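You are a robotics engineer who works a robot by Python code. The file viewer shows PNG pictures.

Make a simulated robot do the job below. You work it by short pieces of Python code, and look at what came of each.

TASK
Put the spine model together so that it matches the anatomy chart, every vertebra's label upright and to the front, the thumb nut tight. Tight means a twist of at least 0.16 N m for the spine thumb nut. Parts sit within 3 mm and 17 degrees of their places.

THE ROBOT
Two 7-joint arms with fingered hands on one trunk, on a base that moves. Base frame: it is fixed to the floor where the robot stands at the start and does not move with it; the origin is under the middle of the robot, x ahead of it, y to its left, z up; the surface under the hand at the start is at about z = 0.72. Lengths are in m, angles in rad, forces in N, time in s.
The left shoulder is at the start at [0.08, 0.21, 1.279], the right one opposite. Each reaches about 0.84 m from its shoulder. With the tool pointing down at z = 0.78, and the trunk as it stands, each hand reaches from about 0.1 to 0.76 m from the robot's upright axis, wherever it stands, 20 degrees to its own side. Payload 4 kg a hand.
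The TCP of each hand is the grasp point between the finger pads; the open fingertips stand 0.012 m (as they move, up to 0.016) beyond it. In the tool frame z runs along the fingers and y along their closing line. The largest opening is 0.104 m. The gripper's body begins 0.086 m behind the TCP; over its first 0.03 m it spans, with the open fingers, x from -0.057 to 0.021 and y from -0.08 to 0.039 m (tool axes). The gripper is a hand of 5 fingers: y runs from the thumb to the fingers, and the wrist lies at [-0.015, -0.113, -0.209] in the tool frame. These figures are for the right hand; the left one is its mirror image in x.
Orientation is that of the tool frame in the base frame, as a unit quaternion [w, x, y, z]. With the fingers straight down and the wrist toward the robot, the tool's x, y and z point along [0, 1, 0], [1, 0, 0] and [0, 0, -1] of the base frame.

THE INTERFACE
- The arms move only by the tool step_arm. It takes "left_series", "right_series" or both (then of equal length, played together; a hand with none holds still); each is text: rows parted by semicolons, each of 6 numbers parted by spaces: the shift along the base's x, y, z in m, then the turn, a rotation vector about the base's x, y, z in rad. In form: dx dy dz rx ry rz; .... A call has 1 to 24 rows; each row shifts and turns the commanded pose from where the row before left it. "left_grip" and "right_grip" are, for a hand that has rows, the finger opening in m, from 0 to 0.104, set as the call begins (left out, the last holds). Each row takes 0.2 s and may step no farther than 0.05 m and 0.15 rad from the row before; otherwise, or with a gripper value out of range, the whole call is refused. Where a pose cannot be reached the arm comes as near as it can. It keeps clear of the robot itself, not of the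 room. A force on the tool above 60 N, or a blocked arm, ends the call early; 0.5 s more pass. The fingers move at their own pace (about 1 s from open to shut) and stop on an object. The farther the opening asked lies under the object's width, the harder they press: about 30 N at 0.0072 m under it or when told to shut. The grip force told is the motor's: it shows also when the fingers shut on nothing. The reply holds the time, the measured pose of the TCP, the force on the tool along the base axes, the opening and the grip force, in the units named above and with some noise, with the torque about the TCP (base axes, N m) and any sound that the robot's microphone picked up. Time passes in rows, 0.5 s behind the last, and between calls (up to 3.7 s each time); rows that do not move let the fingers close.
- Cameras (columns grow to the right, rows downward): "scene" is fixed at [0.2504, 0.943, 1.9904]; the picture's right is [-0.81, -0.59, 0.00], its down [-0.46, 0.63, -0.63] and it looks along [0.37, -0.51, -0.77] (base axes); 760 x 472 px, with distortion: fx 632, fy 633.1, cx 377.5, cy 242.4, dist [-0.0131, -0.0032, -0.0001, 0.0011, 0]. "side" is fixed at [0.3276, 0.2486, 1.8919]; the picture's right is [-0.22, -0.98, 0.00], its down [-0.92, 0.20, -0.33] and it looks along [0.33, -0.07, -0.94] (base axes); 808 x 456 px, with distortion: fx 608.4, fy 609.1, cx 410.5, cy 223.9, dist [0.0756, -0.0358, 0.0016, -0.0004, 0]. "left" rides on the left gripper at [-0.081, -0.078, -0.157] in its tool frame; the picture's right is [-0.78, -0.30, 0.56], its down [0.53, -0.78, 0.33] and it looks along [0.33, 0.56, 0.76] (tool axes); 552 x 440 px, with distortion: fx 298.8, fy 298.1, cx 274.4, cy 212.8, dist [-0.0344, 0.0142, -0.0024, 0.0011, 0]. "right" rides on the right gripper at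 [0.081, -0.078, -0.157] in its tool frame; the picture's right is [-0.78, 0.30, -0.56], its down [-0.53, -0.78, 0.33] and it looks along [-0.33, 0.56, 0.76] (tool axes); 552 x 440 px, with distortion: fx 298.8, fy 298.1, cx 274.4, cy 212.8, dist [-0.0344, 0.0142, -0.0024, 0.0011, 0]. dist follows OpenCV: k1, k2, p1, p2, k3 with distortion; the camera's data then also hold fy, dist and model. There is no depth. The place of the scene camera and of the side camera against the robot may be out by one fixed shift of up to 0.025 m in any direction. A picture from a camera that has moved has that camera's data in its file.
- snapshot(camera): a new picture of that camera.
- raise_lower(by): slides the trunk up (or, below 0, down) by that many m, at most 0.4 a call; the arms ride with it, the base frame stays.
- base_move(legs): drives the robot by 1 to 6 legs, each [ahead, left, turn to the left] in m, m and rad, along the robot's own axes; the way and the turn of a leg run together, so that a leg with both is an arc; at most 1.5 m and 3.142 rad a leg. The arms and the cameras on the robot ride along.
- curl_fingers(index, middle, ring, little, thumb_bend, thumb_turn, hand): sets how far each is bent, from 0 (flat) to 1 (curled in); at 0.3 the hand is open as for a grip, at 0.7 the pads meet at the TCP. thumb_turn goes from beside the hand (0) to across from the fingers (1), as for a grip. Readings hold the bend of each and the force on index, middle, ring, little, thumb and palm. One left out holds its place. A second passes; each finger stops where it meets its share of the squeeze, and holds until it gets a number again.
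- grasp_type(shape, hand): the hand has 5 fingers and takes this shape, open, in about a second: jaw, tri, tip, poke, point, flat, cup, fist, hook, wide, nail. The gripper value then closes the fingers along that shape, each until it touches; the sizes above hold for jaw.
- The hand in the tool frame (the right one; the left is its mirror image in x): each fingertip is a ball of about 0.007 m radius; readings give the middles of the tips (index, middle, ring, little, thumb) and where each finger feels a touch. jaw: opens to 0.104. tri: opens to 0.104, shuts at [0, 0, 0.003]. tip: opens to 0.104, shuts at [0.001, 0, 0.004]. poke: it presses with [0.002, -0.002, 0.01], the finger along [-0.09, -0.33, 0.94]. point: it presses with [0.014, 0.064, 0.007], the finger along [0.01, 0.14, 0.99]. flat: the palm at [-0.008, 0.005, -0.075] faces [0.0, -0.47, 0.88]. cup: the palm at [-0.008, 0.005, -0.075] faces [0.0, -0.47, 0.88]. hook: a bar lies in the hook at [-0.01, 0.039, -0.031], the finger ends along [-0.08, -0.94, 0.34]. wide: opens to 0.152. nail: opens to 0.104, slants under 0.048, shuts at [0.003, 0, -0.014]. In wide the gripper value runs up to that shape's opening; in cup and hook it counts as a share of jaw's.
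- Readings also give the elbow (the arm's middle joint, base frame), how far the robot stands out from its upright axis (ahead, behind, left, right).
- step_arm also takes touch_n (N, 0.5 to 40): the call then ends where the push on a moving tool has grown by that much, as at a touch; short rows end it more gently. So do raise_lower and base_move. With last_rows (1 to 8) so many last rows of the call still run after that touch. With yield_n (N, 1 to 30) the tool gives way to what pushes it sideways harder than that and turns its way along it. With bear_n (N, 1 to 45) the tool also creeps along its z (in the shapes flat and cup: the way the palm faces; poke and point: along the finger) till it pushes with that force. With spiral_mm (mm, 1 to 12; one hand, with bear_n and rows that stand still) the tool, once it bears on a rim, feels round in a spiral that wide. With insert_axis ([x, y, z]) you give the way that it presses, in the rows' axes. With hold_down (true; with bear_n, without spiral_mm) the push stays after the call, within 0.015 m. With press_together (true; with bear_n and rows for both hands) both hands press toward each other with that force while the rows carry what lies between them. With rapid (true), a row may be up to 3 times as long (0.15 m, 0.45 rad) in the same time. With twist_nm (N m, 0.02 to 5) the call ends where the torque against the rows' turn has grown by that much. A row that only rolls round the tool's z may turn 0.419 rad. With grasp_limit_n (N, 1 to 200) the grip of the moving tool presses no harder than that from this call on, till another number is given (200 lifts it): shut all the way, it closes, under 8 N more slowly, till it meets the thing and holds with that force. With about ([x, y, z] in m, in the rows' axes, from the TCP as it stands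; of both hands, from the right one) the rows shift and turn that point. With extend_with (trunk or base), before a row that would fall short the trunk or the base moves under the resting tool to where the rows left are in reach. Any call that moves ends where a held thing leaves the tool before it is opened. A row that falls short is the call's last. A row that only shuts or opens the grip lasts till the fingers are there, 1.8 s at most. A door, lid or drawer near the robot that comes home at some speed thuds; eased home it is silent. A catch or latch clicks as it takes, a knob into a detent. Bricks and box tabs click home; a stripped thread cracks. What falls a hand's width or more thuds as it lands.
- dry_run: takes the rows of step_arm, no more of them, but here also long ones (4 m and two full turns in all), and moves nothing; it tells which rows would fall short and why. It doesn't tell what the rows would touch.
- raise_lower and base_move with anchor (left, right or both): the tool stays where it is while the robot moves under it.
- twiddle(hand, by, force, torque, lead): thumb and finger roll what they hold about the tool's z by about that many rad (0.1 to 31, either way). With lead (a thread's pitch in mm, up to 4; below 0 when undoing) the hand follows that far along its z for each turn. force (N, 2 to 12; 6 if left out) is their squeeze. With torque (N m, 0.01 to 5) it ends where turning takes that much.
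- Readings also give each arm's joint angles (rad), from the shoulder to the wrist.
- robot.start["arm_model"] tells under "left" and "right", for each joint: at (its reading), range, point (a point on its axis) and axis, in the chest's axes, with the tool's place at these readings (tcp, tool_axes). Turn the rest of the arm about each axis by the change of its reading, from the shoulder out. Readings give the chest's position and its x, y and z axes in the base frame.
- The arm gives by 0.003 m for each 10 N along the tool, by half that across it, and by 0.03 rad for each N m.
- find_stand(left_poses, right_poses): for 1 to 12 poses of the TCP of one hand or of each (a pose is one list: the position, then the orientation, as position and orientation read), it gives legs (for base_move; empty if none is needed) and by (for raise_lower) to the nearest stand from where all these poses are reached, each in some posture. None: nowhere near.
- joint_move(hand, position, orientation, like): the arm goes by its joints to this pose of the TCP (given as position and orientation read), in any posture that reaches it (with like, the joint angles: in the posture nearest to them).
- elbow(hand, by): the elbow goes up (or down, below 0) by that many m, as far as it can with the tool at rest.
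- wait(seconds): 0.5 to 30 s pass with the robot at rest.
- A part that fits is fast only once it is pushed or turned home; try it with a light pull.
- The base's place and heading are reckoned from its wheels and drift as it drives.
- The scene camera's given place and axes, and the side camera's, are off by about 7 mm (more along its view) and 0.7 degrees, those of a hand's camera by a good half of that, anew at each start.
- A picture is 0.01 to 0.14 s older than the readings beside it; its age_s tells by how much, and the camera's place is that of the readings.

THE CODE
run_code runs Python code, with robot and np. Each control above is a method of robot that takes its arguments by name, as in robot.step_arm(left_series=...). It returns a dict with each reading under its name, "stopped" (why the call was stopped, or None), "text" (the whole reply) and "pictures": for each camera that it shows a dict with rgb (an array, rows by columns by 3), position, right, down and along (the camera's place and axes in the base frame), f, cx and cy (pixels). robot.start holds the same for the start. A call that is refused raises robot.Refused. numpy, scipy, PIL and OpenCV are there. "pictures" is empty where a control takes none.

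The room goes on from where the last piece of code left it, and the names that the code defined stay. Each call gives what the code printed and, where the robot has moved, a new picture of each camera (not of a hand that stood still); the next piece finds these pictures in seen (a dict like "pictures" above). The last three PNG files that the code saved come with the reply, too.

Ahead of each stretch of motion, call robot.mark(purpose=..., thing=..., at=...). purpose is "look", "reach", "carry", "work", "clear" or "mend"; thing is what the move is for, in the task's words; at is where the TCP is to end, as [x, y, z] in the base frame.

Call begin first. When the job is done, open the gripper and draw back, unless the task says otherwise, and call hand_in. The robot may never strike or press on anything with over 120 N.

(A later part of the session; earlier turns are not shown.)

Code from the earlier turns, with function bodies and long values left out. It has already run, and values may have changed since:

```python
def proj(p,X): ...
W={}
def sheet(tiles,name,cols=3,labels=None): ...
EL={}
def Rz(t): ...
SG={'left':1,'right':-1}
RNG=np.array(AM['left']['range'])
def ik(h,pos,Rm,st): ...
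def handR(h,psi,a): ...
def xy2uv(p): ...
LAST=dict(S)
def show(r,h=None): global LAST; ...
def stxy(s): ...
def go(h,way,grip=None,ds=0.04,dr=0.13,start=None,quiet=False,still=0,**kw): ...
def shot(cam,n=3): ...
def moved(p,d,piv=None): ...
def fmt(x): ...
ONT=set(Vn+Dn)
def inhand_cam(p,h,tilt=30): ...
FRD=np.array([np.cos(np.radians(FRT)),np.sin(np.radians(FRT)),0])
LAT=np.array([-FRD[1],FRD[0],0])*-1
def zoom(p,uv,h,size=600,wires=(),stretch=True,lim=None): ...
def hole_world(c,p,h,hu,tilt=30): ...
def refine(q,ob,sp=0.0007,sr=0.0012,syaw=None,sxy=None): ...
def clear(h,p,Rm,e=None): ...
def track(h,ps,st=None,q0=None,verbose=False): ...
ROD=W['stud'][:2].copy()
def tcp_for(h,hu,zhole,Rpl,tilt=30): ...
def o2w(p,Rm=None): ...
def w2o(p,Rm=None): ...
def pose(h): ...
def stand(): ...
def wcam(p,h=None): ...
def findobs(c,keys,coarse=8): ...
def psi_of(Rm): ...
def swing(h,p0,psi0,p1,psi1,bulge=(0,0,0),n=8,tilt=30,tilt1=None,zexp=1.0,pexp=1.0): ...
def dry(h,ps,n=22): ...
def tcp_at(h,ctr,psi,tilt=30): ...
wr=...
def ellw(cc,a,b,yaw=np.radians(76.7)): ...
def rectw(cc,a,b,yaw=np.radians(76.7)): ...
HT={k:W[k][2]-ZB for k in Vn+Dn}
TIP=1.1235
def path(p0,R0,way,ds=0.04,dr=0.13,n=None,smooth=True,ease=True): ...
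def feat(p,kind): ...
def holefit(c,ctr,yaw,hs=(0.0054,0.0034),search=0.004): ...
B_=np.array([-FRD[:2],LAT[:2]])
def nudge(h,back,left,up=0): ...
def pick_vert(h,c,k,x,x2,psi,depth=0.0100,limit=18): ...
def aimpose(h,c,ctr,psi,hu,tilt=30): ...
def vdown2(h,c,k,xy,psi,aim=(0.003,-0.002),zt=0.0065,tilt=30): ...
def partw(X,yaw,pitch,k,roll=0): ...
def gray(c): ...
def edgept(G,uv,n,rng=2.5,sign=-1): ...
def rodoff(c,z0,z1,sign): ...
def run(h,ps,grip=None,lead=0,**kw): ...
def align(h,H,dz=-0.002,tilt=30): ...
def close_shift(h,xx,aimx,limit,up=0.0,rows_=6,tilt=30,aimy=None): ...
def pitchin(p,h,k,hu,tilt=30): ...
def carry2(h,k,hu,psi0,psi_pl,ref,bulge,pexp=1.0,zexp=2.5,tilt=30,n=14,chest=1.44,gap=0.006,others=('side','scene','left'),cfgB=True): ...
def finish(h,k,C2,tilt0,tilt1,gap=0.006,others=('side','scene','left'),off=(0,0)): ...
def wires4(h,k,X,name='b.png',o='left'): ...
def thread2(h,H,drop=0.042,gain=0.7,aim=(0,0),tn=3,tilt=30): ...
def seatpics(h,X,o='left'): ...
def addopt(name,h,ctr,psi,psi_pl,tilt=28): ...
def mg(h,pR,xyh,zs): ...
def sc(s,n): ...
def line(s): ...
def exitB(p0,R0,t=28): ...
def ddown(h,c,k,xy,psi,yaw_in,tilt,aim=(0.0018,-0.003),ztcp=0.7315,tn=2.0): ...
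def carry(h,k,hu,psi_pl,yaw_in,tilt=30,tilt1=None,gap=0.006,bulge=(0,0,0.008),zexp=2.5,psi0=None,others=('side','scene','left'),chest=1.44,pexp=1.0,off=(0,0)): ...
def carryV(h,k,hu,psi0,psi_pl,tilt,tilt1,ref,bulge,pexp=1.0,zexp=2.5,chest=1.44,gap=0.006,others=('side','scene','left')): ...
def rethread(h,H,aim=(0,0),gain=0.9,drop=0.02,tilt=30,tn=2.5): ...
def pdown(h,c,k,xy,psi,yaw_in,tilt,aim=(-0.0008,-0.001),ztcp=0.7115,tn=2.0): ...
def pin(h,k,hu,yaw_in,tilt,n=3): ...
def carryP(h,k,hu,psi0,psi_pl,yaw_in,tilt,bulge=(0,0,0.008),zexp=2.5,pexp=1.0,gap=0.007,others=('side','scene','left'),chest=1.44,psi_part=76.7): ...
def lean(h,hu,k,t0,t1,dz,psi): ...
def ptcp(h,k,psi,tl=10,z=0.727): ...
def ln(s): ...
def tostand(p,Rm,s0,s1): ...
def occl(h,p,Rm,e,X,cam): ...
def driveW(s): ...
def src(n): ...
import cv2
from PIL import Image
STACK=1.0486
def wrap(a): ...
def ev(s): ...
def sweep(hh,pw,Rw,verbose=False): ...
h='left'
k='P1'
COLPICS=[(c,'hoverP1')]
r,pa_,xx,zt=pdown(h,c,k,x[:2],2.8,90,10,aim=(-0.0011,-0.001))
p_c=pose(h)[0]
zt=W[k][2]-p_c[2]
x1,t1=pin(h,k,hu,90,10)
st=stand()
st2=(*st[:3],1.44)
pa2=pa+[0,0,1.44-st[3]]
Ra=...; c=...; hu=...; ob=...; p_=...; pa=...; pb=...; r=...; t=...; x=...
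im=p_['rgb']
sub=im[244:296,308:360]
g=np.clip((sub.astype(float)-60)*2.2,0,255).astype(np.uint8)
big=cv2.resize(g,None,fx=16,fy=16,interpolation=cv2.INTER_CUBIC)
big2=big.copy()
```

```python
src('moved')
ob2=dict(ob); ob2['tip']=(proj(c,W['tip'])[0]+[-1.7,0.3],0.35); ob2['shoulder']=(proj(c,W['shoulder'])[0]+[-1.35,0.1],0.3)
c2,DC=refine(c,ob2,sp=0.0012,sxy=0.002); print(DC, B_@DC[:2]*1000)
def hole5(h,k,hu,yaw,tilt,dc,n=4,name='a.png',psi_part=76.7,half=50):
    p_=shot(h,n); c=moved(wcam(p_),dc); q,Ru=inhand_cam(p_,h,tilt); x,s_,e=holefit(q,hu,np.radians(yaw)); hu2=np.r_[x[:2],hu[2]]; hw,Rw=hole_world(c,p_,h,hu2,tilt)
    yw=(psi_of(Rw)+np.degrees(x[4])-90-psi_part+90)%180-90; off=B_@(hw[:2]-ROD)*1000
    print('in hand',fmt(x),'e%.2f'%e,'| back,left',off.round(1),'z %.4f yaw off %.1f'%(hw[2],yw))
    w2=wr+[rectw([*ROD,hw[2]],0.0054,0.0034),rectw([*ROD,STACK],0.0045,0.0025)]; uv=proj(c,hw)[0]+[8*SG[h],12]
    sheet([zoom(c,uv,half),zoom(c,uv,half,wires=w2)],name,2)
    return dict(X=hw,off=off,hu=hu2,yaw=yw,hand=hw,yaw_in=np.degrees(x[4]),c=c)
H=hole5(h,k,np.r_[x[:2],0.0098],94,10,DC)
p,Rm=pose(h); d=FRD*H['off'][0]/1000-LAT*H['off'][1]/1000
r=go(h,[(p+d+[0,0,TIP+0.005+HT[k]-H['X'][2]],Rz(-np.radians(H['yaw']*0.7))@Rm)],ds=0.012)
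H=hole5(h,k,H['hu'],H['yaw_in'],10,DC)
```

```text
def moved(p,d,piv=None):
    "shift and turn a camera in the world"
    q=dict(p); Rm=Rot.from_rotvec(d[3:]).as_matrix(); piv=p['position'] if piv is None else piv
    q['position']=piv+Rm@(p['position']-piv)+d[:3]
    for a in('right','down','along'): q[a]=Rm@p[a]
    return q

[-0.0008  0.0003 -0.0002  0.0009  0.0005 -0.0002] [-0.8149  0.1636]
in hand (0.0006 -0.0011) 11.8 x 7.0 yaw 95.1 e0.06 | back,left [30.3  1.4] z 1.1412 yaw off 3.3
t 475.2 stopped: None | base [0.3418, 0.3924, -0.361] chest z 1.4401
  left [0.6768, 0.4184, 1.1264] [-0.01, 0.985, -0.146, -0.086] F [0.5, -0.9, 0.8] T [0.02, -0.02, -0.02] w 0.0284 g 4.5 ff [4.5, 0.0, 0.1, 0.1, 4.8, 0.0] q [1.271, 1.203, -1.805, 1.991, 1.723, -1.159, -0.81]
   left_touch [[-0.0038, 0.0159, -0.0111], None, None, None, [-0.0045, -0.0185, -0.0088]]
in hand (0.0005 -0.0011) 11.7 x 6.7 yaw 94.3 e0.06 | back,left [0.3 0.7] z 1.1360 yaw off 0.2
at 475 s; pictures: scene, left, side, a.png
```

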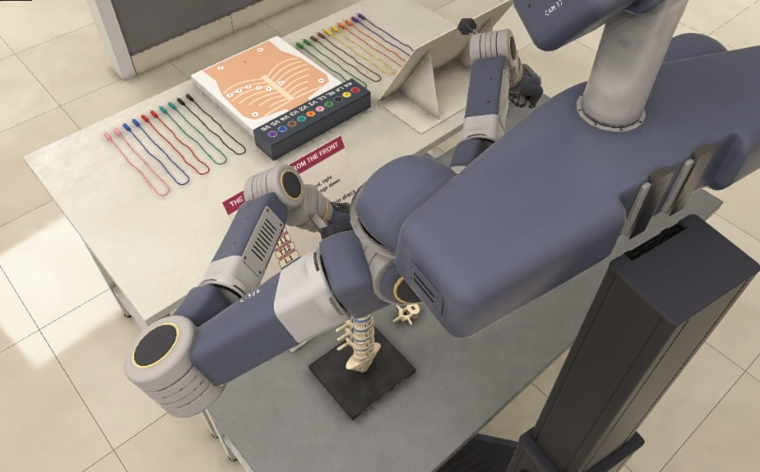

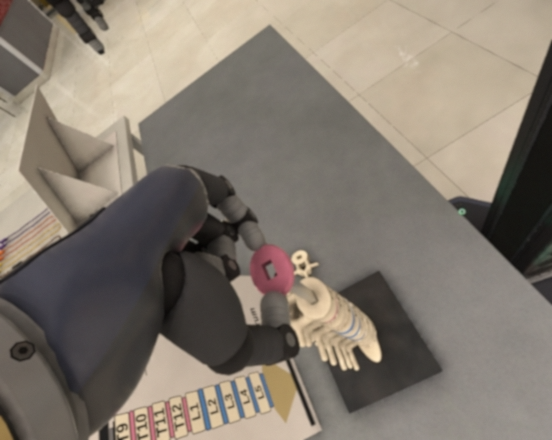

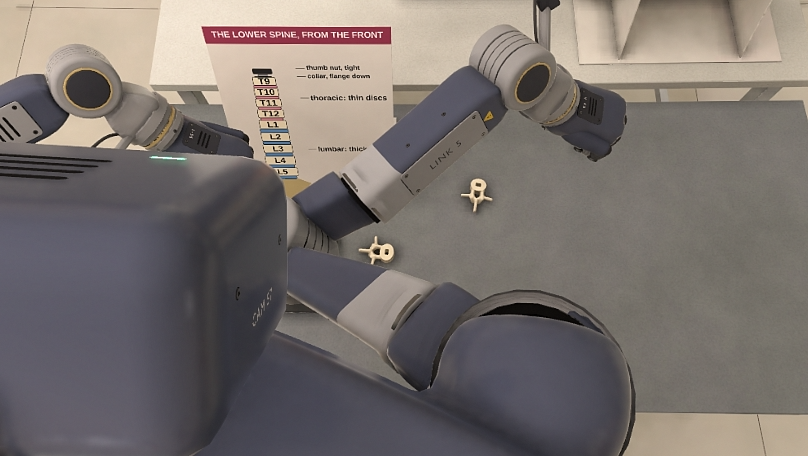

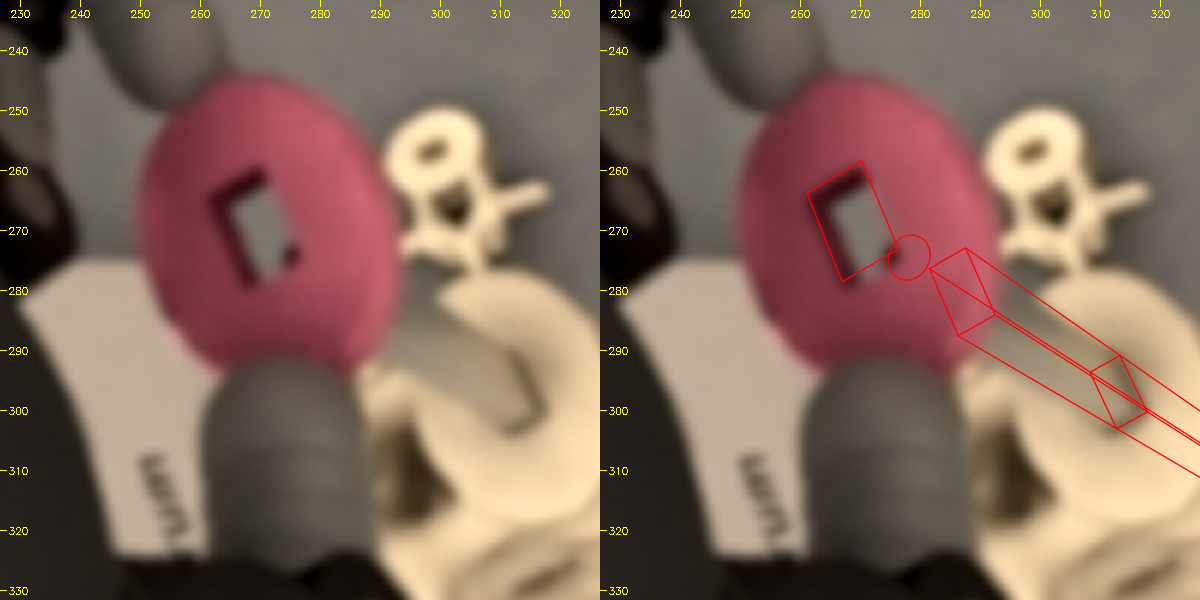

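```python
def thread5(h,H,drop,dc,tilt,aim=(0,0),gain=0.8,tn=2,yaw=None):
    p,Rm=pose(h); d=(FRD*(H['off'][0]-aim[0])-LAT*(H['off'][1]-aim[1]))/1000*gain
    r=go(h,[(p+d+[0,0,-0.001],Rm),(p+d+[0,0,-drop],Rm)],ds=0.005,touch_n=tn); print('down',p[2]-pose(h)[0][2],(B_@(pose(h)[0]-p)[:2]*1000).round(1))
    return r,hole5(h,k,H['hu'],yaw or H['yaw_in'],tilt,dc)
r,H2=thread5(h,H,0.034,DC,10,aim=(0.3,0.1))
```

```text
t 476.4 stopped: stopped in row 4 (left hand): the force on the tool changed by as much as was asked; the commanded pose now lies on the row's line, as far along as the tool got | base [0.3418, 0.3923, -0.361] chest z 1.4401
  left [0.6764, 0.419, 1.1178] [-0.01, 0.985, -0.146, -0.086] F [2.4, -1.4, -0.2] T [0.03, -0.02, -0.03] w 0.0284 g 5.0 ff [4.7, 0.0, 0.1, 0.0, 5.3, 0.0] q [1.279, 1.185, -1.826, 1.984, 1.703, -1.152, -0.822]
   left_touch [[-0.0028, 0.0165, -0.0109], None, None, None, [-0.0028, -0.0174, -0.0088]]
down 0.008600000000000163 [-0.5  0.5]
in hand (0.0006 -0.0012) 11.2 x 6.9 yaw 94.3 e0.07 | back,left [-0.5  1.3] z 1.1275 yaw off 0.3
at 476 s; pictures: scene, left, side, a.png
```

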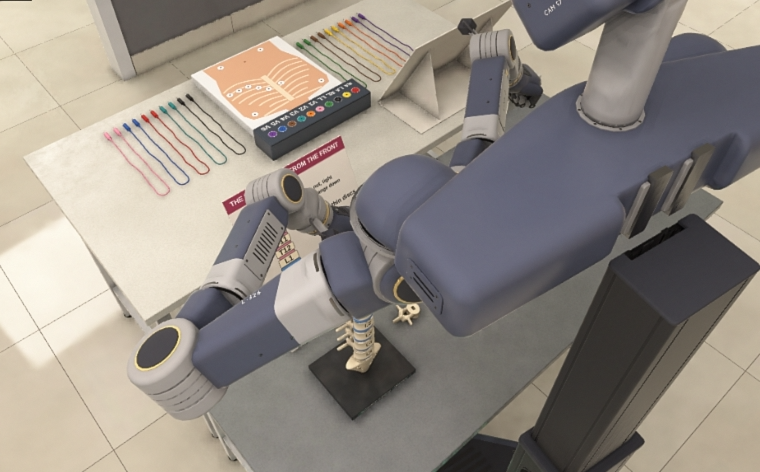

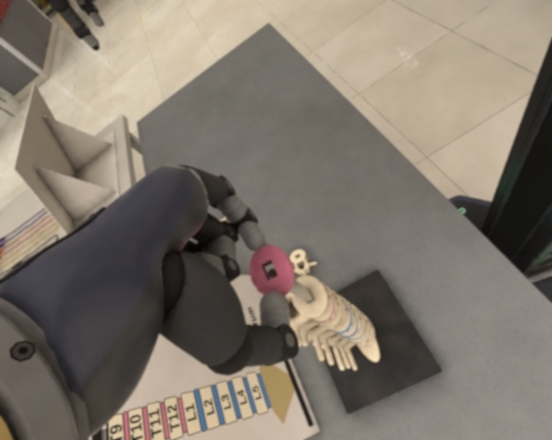

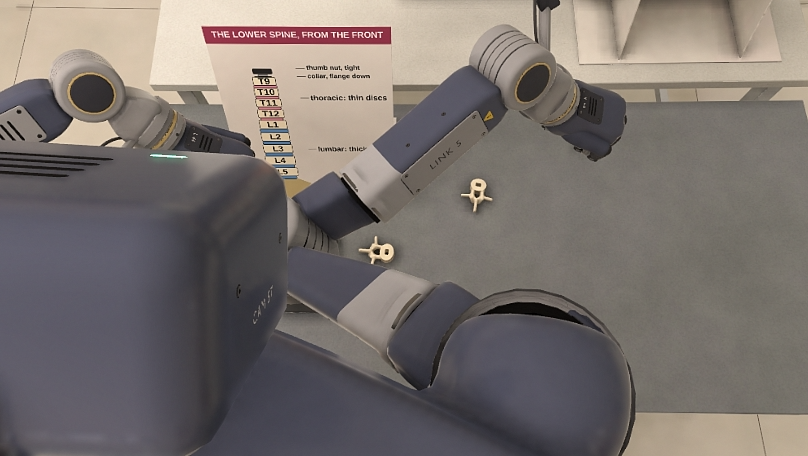

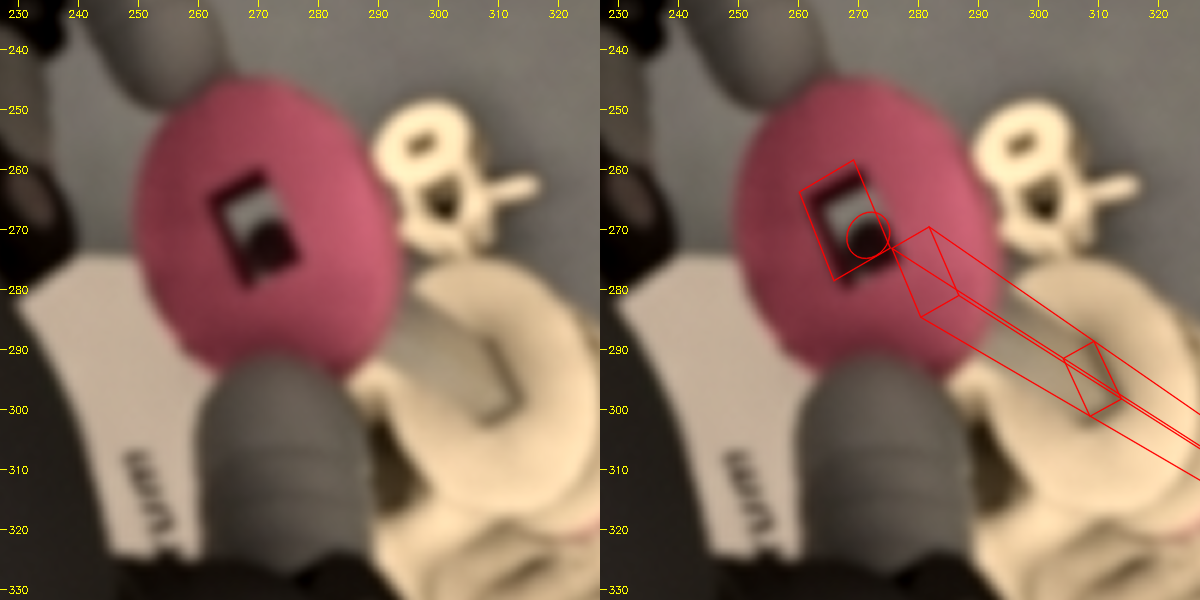

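```python
p,Rm=pose(h); d=-FRD*0.0011-LAT*0.0005
r=go(h,[(p+d+[0,0,-0.001],Rm),(p+d+[0,0,-0.026],Rm)],ds=0.004,touch_n=3); print('down',p[2]-pose(h)[0][2],(B_@(pose(h)[0]-p)[:2]*1000).round(1))
H2=hole5(h,k,H2['hu'],94,10,DC)
```

```text
t 478.2 stopped: None | base [0.3418, 0.3924, -0.361] chest z 1.4401
  left [0.677, 0.4167, 1.0924] [-0.01, 0.985, -0.146, -0.086] F [0.8, 1.4, 1.4] T [0.02, 0.0, 0.0] w 0.0278 g 5.0 ff [4.2, 0.0, 0.0, 0.0, 6.1, 0.1] q [1.279, 1.134, -1.883, 1.934, 1.656, -1.122, -0.866]
   left_touch [[-0.0024, 0.0164, -0.012], None, None, None, [-0.0036, -0.0182, -0.008]]
down 0.025399999999999867 [ 1.1 -2.1]
in hand (-0.0004 -0.0004) 10.8 x 6.8 yaw 94.0 e9.00 | back,left [ 1.8 -1.6] z 1.1020 yaw off -0.0
at 478 s; pictures: scene, left, side, a.png
```

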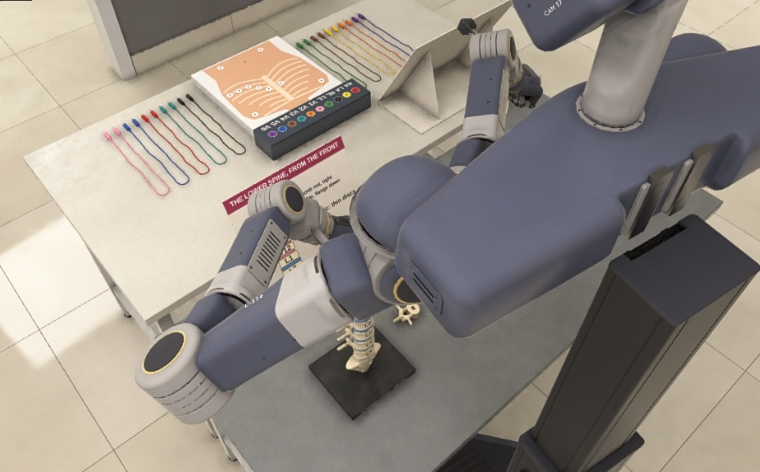

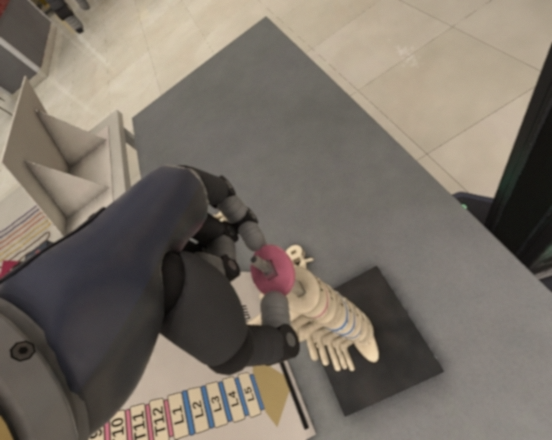

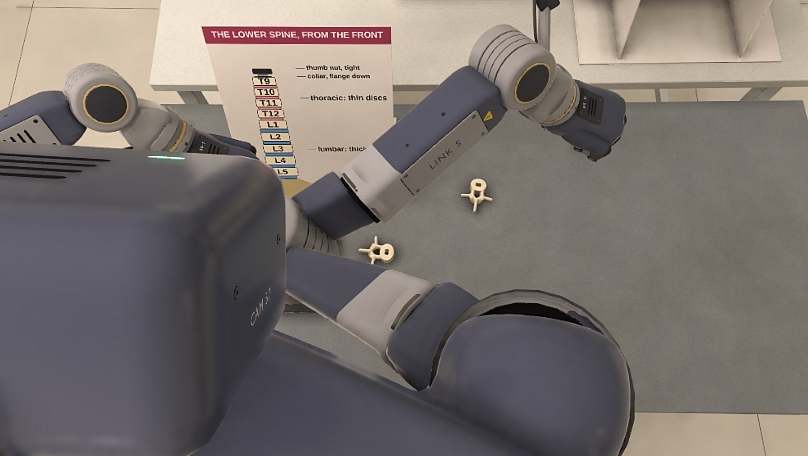

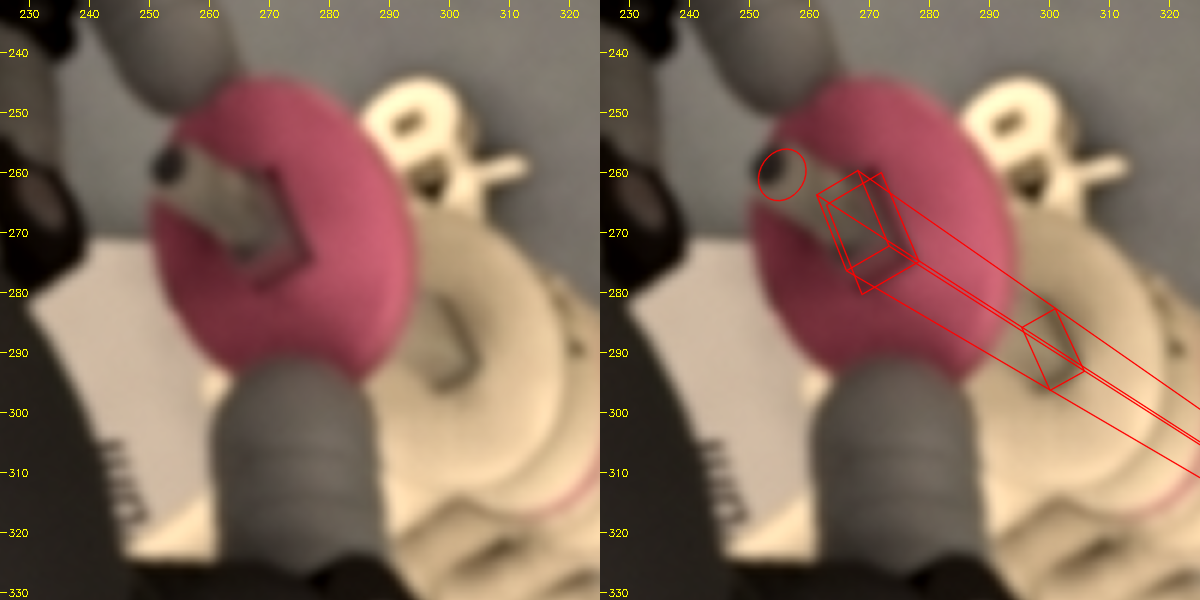

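```python
def lean2(h,hu,k,t0,t1,dz,shift=np.zeros(3)):
    p,Rm=pose(h); a=handR(h,90,t0).T@(np.array(hu)-[0,0,HT[k]/2]); piv=p+Rm@a; way=[]
    for s in(0.34,0.67,1):
        R2=Rm@handR(h,0,t0).T@handR(h,0,t0+(t1-t0)*s); way.append((piv+shift+[0,0,dz*s]-R2@a,R2))
    r=go(h,way,ds=0.004,dr=0.05,touch_n=3); return r,handR(h,90,t1)@a+[0,0,HT[k]/2]
hu=np.array([0.0008,-0.0008,0.0098])
r,hu2=lean2(h,hu,k,10,18,-0.012,LAT*0.0008)
ztop=pose(h)[0][2]+hu2[2]; print(ztop,hu2)
if not r['stopped']:
    p,Rm=pose(h)
    r=robot.raise_lower(by=float(STACK+HT[k]-ztop-0.004),touch_n=3); show(r,h)
    print('top',ztop+pose(h)[0][2]-p[2],'expected',STACK+HT[k])
p_=shot(h,3); sheet([zoom(p_,(270,265),80)],'a.png',1)
```

```text
t 479.4 stopped: None | base [0.3417, 0.3923, -0.361] chest z 1.4401
  left [0.6777, 0.417, 1.0795] [-0.023, 0.977, -0.145, -0.154] F [-0.3, -0.1, -0.5] T [0.02, 0.02, -0.02] w 0.0278 g 4.8 ff [4.7, 0.0, 0.0, 0.1, 4.8, 0.0] q [1.206, 1.107, -1.871, 1.801, 1.744, -1.199, -0.88]
   left_touch [[-0.0028, 0.0162, -0.0116], None, None, None, [-0.0048, -0.0184, -0.0077]]
1.089349315510416 [-0.0001 -0.0008  0.0098]
t 482.0 stopped: the force on the tool changed by as much as was asked; the commanded pose is now the measured one | base [0.3418, 0.3924, -0.361] chest z 1.4098
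  left [0.6788, 0.4179, 1.047] [-0.024, 0.977, -0.144, -0.153] F [0.5, 0.0, 0.5] T [0.02, 0.01, -0.01] w 0.0276 g 5.1 ff [5.4, 0.1, 0.0, 0.1, 4.8, 0.0] q [1.203, 1.115, -1.876, 1.796, 1.751, -1.19, -0.885]
   left_touch [[-0.0033, 0.0169, -0.0069], None, None, None, [-0.005, -0.0166, -0.0085]]
top 1.0568493155104162 expected 1.0554537179507242
at 482 s; pictures: scene, right, left, side, a.png
```

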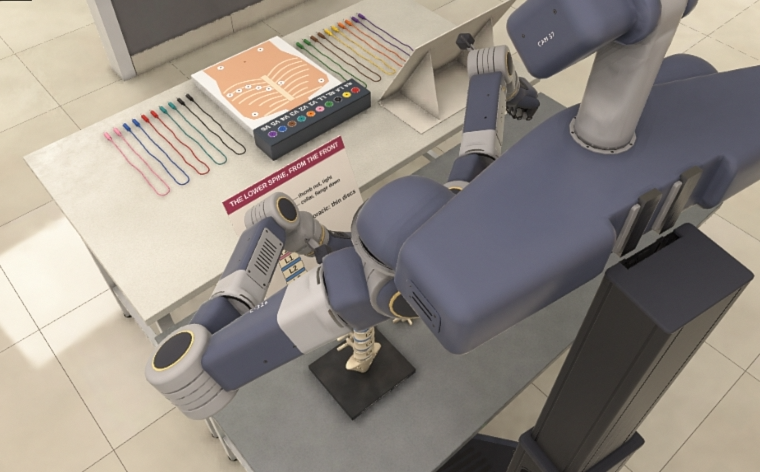

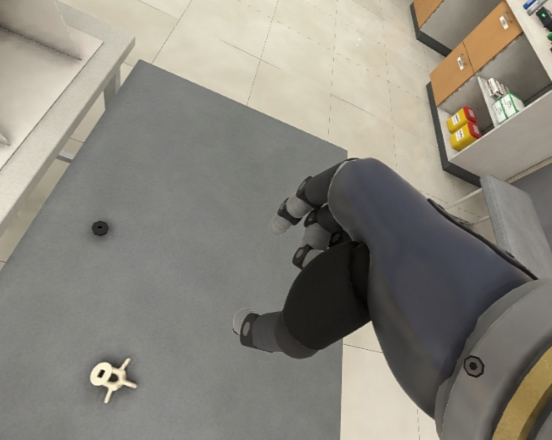

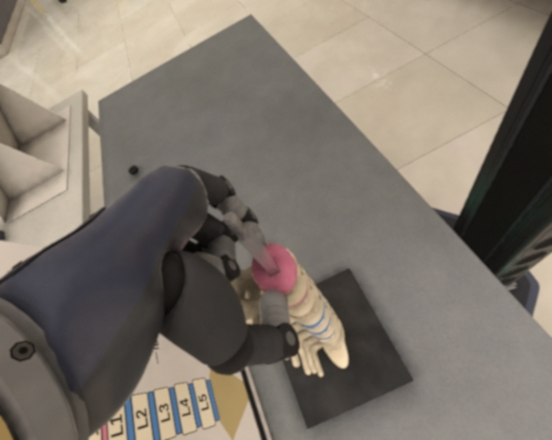

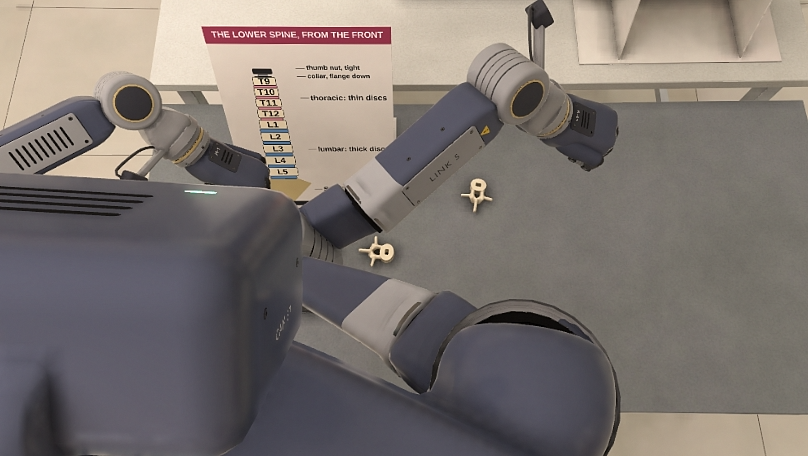

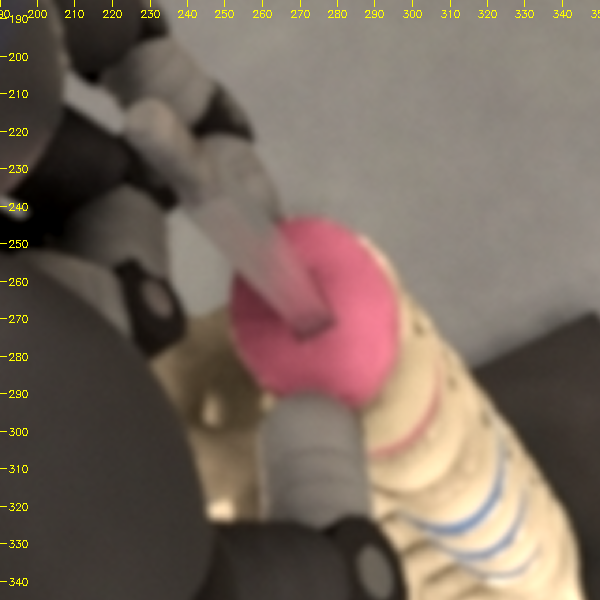

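```python
STACK=1.0555
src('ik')
st=stand(); print(st)
def fam(hh,p,Rm,st,step=6):
    Q,E,w,sh=ik(hh,p,Rm,st); m=np.minimum(Q-RNG[:,0],RNG[:,1]-Q).min(1); print('wrist',w.round(3),'shoulder',sh.round(3))
    idx=np.where(m>0.05)[0]
    for j in idx[::step]: print('   ',Q[j].round(2),E[j].round(3),'m %.2f'%m[j],clear(hh,p,Rm,E[j]).round(3))
print('right now'); fam('right',*pose('right'),st,8)
print('T9 pick'); fam('right',*tcp_at('right',W['V4']-[0,0,0.009],-112,10),(*st[:3],1.22),8)
print('T10 pick left'); fam('left',*tcp_at('left',W['V2']-[0,0,0.009],-18,15),(*st[:3],1.35),8)
```

```text
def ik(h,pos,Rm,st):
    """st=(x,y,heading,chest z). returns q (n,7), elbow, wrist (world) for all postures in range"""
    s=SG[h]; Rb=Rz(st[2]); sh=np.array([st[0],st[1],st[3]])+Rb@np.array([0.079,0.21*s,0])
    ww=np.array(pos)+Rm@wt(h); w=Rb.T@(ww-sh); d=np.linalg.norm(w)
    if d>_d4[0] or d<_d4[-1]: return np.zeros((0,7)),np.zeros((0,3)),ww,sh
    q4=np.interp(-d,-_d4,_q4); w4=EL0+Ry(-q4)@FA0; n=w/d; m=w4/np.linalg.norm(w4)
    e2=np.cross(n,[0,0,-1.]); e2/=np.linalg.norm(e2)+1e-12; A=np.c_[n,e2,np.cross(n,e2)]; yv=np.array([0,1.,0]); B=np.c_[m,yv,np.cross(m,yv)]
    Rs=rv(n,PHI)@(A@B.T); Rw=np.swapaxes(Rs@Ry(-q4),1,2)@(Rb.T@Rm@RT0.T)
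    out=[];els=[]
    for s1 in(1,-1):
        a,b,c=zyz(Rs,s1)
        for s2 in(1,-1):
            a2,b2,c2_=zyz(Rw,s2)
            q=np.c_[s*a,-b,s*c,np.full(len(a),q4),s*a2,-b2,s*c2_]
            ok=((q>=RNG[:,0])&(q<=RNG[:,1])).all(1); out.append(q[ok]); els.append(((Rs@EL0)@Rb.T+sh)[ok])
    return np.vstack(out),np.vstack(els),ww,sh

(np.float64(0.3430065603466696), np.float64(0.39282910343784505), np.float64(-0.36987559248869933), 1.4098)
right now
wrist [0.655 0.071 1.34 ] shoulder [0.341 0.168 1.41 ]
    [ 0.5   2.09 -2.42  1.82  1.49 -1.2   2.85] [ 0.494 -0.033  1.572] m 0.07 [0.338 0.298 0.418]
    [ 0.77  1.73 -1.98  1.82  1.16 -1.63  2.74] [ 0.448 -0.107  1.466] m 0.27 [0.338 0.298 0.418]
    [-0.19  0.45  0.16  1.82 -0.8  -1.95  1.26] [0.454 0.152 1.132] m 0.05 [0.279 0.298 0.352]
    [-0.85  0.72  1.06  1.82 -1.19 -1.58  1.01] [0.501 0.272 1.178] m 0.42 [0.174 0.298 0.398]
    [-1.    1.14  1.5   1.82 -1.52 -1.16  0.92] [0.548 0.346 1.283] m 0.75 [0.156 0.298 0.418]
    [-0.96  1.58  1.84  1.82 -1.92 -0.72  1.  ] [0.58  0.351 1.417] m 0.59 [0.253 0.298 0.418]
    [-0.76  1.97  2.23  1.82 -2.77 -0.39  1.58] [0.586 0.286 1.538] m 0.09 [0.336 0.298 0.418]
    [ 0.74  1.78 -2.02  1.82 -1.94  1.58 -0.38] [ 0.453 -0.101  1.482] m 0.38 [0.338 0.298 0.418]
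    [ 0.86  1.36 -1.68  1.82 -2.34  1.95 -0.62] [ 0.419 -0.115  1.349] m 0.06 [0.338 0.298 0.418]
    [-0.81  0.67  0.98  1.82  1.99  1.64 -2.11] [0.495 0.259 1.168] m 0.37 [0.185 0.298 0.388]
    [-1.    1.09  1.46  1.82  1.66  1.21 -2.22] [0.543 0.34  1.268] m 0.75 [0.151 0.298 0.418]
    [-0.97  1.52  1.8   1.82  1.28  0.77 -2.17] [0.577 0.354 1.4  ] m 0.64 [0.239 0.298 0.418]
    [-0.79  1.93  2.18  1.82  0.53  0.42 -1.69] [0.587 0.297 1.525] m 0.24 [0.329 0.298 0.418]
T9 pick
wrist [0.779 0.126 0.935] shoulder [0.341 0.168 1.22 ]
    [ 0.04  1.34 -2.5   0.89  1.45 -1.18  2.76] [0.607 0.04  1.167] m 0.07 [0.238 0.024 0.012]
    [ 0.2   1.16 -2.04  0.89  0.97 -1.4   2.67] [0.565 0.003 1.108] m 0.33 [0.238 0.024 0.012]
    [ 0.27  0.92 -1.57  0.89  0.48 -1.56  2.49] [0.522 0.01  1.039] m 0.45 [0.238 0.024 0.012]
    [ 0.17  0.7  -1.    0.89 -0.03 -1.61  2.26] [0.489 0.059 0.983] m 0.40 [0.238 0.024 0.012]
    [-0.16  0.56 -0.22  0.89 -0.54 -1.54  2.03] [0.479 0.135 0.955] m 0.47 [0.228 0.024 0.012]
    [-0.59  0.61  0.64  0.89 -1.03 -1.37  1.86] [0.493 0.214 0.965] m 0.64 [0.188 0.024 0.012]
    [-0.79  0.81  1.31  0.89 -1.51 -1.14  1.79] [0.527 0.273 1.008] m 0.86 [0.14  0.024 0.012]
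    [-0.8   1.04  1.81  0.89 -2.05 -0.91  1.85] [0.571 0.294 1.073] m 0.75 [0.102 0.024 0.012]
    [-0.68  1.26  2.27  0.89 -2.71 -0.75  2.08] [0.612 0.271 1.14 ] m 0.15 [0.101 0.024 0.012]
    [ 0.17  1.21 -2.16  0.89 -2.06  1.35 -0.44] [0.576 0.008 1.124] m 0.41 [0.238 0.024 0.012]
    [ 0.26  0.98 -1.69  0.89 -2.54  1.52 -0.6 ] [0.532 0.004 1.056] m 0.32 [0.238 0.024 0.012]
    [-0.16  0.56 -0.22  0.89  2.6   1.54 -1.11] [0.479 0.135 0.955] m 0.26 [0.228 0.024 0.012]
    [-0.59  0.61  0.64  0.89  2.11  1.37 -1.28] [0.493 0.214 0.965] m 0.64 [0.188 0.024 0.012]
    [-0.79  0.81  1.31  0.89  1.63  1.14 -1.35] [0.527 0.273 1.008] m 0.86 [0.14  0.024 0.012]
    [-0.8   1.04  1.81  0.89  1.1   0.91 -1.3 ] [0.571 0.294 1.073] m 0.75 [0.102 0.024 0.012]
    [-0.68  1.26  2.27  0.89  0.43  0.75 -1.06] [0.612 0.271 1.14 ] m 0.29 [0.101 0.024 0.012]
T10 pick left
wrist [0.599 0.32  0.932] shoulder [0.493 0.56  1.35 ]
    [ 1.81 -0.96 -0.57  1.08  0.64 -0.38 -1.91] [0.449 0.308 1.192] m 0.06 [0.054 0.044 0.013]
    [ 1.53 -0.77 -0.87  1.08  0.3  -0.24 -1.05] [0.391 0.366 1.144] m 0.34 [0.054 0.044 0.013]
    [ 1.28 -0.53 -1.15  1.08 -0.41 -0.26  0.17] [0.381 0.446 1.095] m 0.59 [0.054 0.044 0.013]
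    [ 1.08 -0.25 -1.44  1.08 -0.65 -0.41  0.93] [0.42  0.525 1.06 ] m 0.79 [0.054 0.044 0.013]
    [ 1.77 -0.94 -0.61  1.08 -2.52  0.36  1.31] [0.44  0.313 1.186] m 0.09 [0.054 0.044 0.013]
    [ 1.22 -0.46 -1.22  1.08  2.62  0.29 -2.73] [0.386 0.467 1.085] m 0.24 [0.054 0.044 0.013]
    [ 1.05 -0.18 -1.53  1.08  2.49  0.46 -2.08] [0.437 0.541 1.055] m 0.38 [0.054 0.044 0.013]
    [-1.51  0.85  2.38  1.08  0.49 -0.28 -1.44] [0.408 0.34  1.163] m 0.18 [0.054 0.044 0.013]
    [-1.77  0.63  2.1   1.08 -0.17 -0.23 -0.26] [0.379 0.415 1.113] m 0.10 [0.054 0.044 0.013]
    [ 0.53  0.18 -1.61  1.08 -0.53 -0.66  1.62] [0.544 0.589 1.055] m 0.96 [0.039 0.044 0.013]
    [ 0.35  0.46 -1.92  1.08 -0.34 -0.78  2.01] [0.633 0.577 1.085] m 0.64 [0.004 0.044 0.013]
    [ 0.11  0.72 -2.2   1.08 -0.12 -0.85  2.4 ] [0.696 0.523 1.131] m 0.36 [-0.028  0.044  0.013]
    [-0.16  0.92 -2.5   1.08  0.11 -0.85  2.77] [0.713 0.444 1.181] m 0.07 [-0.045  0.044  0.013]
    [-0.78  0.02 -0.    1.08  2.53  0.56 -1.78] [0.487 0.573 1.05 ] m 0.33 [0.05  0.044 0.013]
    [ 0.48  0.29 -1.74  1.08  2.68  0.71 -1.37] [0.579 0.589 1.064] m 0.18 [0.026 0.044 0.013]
at 482 s; pictures: none, as the robot has not moved
```

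```python
print('right A place'); fam('right',np.r_[ROD,1.145],handR('right',-103.3,14),(*st[:3],1.44),5)
print('right A pick'); fam('right',*tcp_at('right',W['V2']-[0,0,0.009],-18,11),(*st[:3],1.35),8)
print('left B place'); fam('left',np.r_[ROD,1.145],handR('left',-103.3,8),(*st[:3],1.44),8)
for z in (1.22,1.3): print('left B pick',z); fam('left',*tcp_at('left',W['V2']-[0,0,0.009],-18,10),(*st[:3],z),6)
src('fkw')
```

```text
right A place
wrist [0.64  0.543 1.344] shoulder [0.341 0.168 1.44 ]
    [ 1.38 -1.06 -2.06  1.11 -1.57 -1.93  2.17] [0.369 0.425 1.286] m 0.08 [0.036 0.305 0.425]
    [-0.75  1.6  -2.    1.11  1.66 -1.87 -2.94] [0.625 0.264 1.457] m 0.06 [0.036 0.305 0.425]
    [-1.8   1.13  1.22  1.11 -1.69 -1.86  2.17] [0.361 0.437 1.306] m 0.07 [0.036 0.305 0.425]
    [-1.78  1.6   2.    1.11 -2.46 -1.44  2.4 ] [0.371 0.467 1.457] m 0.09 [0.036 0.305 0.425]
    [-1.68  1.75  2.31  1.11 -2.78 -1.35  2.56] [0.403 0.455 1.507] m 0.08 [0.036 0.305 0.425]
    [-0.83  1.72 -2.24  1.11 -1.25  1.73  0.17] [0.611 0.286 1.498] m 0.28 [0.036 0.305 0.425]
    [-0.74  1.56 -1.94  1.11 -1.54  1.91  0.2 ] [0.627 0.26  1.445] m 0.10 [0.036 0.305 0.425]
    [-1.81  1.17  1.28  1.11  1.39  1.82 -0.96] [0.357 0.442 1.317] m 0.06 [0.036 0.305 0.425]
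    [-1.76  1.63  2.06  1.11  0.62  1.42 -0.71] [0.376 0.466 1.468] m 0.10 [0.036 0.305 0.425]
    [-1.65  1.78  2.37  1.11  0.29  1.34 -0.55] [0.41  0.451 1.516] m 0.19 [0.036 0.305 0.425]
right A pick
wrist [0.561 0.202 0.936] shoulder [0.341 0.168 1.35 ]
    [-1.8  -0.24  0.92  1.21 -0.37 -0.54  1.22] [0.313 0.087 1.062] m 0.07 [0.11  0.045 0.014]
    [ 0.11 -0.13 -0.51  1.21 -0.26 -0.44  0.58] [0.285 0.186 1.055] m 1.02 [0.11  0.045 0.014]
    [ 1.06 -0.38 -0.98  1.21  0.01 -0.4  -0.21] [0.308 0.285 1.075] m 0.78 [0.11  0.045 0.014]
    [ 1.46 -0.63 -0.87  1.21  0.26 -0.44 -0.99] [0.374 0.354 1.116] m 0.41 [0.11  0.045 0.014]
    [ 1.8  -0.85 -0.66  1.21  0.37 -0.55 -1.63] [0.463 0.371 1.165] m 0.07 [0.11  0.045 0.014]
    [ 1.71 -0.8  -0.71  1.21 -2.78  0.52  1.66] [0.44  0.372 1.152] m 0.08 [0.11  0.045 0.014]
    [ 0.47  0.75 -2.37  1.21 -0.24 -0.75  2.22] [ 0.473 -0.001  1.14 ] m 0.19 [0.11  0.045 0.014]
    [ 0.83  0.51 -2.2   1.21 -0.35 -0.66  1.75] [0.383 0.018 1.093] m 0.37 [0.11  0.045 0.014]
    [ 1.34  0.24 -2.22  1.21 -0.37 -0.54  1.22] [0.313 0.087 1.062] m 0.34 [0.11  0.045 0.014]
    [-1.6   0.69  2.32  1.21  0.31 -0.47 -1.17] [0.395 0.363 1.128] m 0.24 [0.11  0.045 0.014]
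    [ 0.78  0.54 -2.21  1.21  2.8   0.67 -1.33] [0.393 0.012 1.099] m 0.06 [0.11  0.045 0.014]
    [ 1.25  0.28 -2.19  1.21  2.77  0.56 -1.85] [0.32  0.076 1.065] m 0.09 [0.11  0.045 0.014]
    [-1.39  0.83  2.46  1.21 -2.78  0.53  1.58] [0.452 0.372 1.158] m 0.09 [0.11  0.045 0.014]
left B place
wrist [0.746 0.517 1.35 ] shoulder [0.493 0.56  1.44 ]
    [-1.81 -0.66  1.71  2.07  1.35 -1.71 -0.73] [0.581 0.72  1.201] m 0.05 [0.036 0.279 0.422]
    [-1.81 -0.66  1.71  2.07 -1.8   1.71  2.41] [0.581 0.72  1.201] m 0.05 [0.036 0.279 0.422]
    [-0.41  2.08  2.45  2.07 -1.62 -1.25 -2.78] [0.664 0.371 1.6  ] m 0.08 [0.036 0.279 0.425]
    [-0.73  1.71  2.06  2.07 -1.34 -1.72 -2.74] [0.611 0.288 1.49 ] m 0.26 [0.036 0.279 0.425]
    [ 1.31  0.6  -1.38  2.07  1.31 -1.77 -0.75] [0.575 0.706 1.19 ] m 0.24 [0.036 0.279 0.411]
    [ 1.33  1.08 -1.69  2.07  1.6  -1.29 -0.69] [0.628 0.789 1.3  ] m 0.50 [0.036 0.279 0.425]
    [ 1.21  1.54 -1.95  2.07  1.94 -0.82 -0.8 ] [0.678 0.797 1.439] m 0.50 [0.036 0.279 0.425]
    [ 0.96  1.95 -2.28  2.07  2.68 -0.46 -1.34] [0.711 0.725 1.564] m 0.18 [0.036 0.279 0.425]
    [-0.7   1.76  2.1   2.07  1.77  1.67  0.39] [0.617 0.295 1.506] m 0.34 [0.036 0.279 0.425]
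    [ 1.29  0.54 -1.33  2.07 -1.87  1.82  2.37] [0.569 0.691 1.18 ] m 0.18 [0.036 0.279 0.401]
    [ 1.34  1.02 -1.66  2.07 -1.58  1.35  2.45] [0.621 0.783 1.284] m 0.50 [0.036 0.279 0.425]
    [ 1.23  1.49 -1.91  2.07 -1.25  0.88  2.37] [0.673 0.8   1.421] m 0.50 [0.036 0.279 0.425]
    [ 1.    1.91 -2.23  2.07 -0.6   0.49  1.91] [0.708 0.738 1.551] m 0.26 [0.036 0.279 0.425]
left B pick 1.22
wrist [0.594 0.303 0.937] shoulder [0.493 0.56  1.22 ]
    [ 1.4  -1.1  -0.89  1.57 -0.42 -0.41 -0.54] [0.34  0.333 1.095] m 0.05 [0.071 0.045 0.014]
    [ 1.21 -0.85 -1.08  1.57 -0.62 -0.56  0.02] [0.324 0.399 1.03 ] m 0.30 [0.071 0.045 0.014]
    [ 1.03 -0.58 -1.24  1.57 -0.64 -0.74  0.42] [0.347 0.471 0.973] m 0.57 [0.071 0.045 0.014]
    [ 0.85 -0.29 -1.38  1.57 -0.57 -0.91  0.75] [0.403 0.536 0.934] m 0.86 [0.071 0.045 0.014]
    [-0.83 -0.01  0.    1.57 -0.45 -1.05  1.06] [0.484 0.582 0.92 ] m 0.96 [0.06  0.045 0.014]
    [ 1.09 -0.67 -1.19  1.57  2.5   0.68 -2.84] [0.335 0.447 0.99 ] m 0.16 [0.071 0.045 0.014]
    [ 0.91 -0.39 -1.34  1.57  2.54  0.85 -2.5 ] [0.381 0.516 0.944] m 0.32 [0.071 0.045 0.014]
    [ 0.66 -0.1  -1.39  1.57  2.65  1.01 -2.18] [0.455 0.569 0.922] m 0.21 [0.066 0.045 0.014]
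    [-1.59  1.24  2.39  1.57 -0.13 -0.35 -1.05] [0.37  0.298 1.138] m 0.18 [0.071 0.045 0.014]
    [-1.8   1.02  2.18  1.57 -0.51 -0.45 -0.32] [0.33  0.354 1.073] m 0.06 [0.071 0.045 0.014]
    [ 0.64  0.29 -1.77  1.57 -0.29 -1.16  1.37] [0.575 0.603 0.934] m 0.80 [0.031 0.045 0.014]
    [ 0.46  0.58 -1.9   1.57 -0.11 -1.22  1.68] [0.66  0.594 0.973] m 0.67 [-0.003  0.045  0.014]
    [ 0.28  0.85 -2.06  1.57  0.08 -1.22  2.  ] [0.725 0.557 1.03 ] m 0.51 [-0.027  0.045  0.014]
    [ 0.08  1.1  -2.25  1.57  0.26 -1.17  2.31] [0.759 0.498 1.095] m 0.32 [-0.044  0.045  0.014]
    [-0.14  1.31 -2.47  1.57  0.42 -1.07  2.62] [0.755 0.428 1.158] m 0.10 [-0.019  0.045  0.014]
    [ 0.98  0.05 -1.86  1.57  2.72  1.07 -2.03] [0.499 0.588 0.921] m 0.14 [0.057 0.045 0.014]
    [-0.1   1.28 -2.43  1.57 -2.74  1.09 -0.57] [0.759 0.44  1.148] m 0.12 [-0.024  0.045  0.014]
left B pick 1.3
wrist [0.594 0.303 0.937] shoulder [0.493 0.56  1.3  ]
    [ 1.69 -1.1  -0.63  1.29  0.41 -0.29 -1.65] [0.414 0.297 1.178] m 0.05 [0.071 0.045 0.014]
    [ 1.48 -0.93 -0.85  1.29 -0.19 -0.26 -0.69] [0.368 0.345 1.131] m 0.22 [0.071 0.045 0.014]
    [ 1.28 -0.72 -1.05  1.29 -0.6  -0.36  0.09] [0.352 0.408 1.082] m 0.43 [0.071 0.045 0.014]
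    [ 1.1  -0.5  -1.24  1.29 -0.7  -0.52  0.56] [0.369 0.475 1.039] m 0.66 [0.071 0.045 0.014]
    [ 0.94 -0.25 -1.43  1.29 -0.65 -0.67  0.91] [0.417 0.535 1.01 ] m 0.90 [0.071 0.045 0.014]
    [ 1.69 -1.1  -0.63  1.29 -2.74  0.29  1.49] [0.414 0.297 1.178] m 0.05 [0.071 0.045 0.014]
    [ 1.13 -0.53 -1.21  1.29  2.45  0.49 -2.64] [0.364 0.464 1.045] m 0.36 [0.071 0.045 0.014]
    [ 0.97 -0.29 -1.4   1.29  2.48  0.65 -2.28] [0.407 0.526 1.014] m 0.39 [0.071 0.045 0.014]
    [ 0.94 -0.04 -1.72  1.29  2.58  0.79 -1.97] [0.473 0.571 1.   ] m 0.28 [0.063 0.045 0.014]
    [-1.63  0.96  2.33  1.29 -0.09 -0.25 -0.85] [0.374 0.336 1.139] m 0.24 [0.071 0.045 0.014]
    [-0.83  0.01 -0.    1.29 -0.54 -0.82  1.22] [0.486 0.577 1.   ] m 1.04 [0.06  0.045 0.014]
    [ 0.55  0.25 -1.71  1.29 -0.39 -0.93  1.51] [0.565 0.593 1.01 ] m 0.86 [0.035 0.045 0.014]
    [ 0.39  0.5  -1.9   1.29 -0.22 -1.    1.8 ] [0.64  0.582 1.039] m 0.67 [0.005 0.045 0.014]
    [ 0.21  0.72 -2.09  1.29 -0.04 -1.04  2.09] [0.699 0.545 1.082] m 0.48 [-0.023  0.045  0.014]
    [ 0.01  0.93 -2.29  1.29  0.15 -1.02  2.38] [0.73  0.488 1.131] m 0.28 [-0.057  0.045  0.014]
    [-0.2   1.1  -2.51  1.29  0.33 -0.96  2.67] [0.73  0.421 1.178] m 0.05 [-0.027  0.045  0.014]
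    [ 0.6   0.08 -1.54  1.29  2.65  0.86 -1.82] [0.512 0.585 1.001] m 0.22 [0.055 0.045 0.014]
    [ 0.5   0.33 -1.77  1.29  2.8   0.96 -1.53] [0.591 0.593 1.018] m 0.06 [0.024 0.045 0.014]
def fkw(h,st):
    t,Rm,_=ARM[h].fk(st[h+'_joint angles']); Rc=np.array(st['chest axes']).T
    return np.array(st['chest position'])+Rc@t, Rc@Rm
at 482 s; pictures: none, as the robot has not moved
```

```python
print(xy2uv(st[:2]),np.degrees(st[2]))
plA=(np.r_[ROD,1.145],handR('right',-103.3,14)); pkA=tcp_at('right',W['V2']-[0,0,0.009],-18,11)
def mfull(hh,pR,xyh,z):
    Q,E,w,sh=ik(hh,*pR,(*xyh,z))
    if not len(Q): return -1
    m=np.minimum(Q-RNG[:,0],RNG[:,1]-Q).min(1); ok=(Q[:,5]<0)&(Q[:,1]>0)&(Q[:,2]>0)&(Q[:,2]<1.9)
    return m[ok].max() if ok.any() else -1
for u in (0.24,0.18,0.12):
  for v in (0.46,0.40,0.32):
    print(u,v,[(hd,round(float(mfull('right',plA,stxy((u,v,hd)),1.44)),2)) for hd in (-21,-10,0,10,20,30,40)])
print(dry('right',[pose('right'),(pose('right')[0]+[0,0,0.001],pose('right')[1])]))
```

```text
[0.2434 0.4612] -21.192310394503206
0.24 0.46 [(-21, 0.1), (-10, 0.13), (0, 0.17), (10, 0.21), (20, 0.26), (30, 0.31), (40, 0.37)]
0.24 0.4 [(-21, 0.2), (-10, 0.23), (0, 0.27), (10, 0.32), (20, 0.36), (30, 0.42), (40, 0.49)]
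0.24 0.32 [(-21, -1.0), (-10, 0.11), (0, 0.2), (10, 0.26), (20, 0.32), (30, 0.38), (40, 0.4)]
0.18 0.46 [(-21, 0.26), (-10, 0.31), (0, 0.35), (10, 0.39), (20, 0.46), (30, 0.54), (40, 0.62)]
0.18 0.4 [(-21, 0.31), (-10, 0.38), (0, 0.44), (10, 0.49), (20, 0.54), (30, 0.56), (40, 0.62)]
0.18 0.32 [(-21, -1.0), (-10, -1.0), (0, 0.18), (10, 0.28), (20, 0.36), (30, 0.43), (40, 0.5)]
0.12 0.46 [(-21, 0.46), (-10, 0.49), (0, 0.53), (10, 0.58), (20, 0.64), (30, 0.69), (40, 0.72)]
0.12 0.4 [(-21, -1.0), (-10, 0.34), (0, 0.43), (10, 0.5), (20, 0.54), (30, 0.61), (40, 0.64)]
0.12 0.32 [(-21, -1.0), (-10, -1.0), (0, -1.0), (10, 0.26), (20, 0.37), (30, 0.45), (40, 0.54)]
every row is in reach
at 482 s; pictures: scene, side
```

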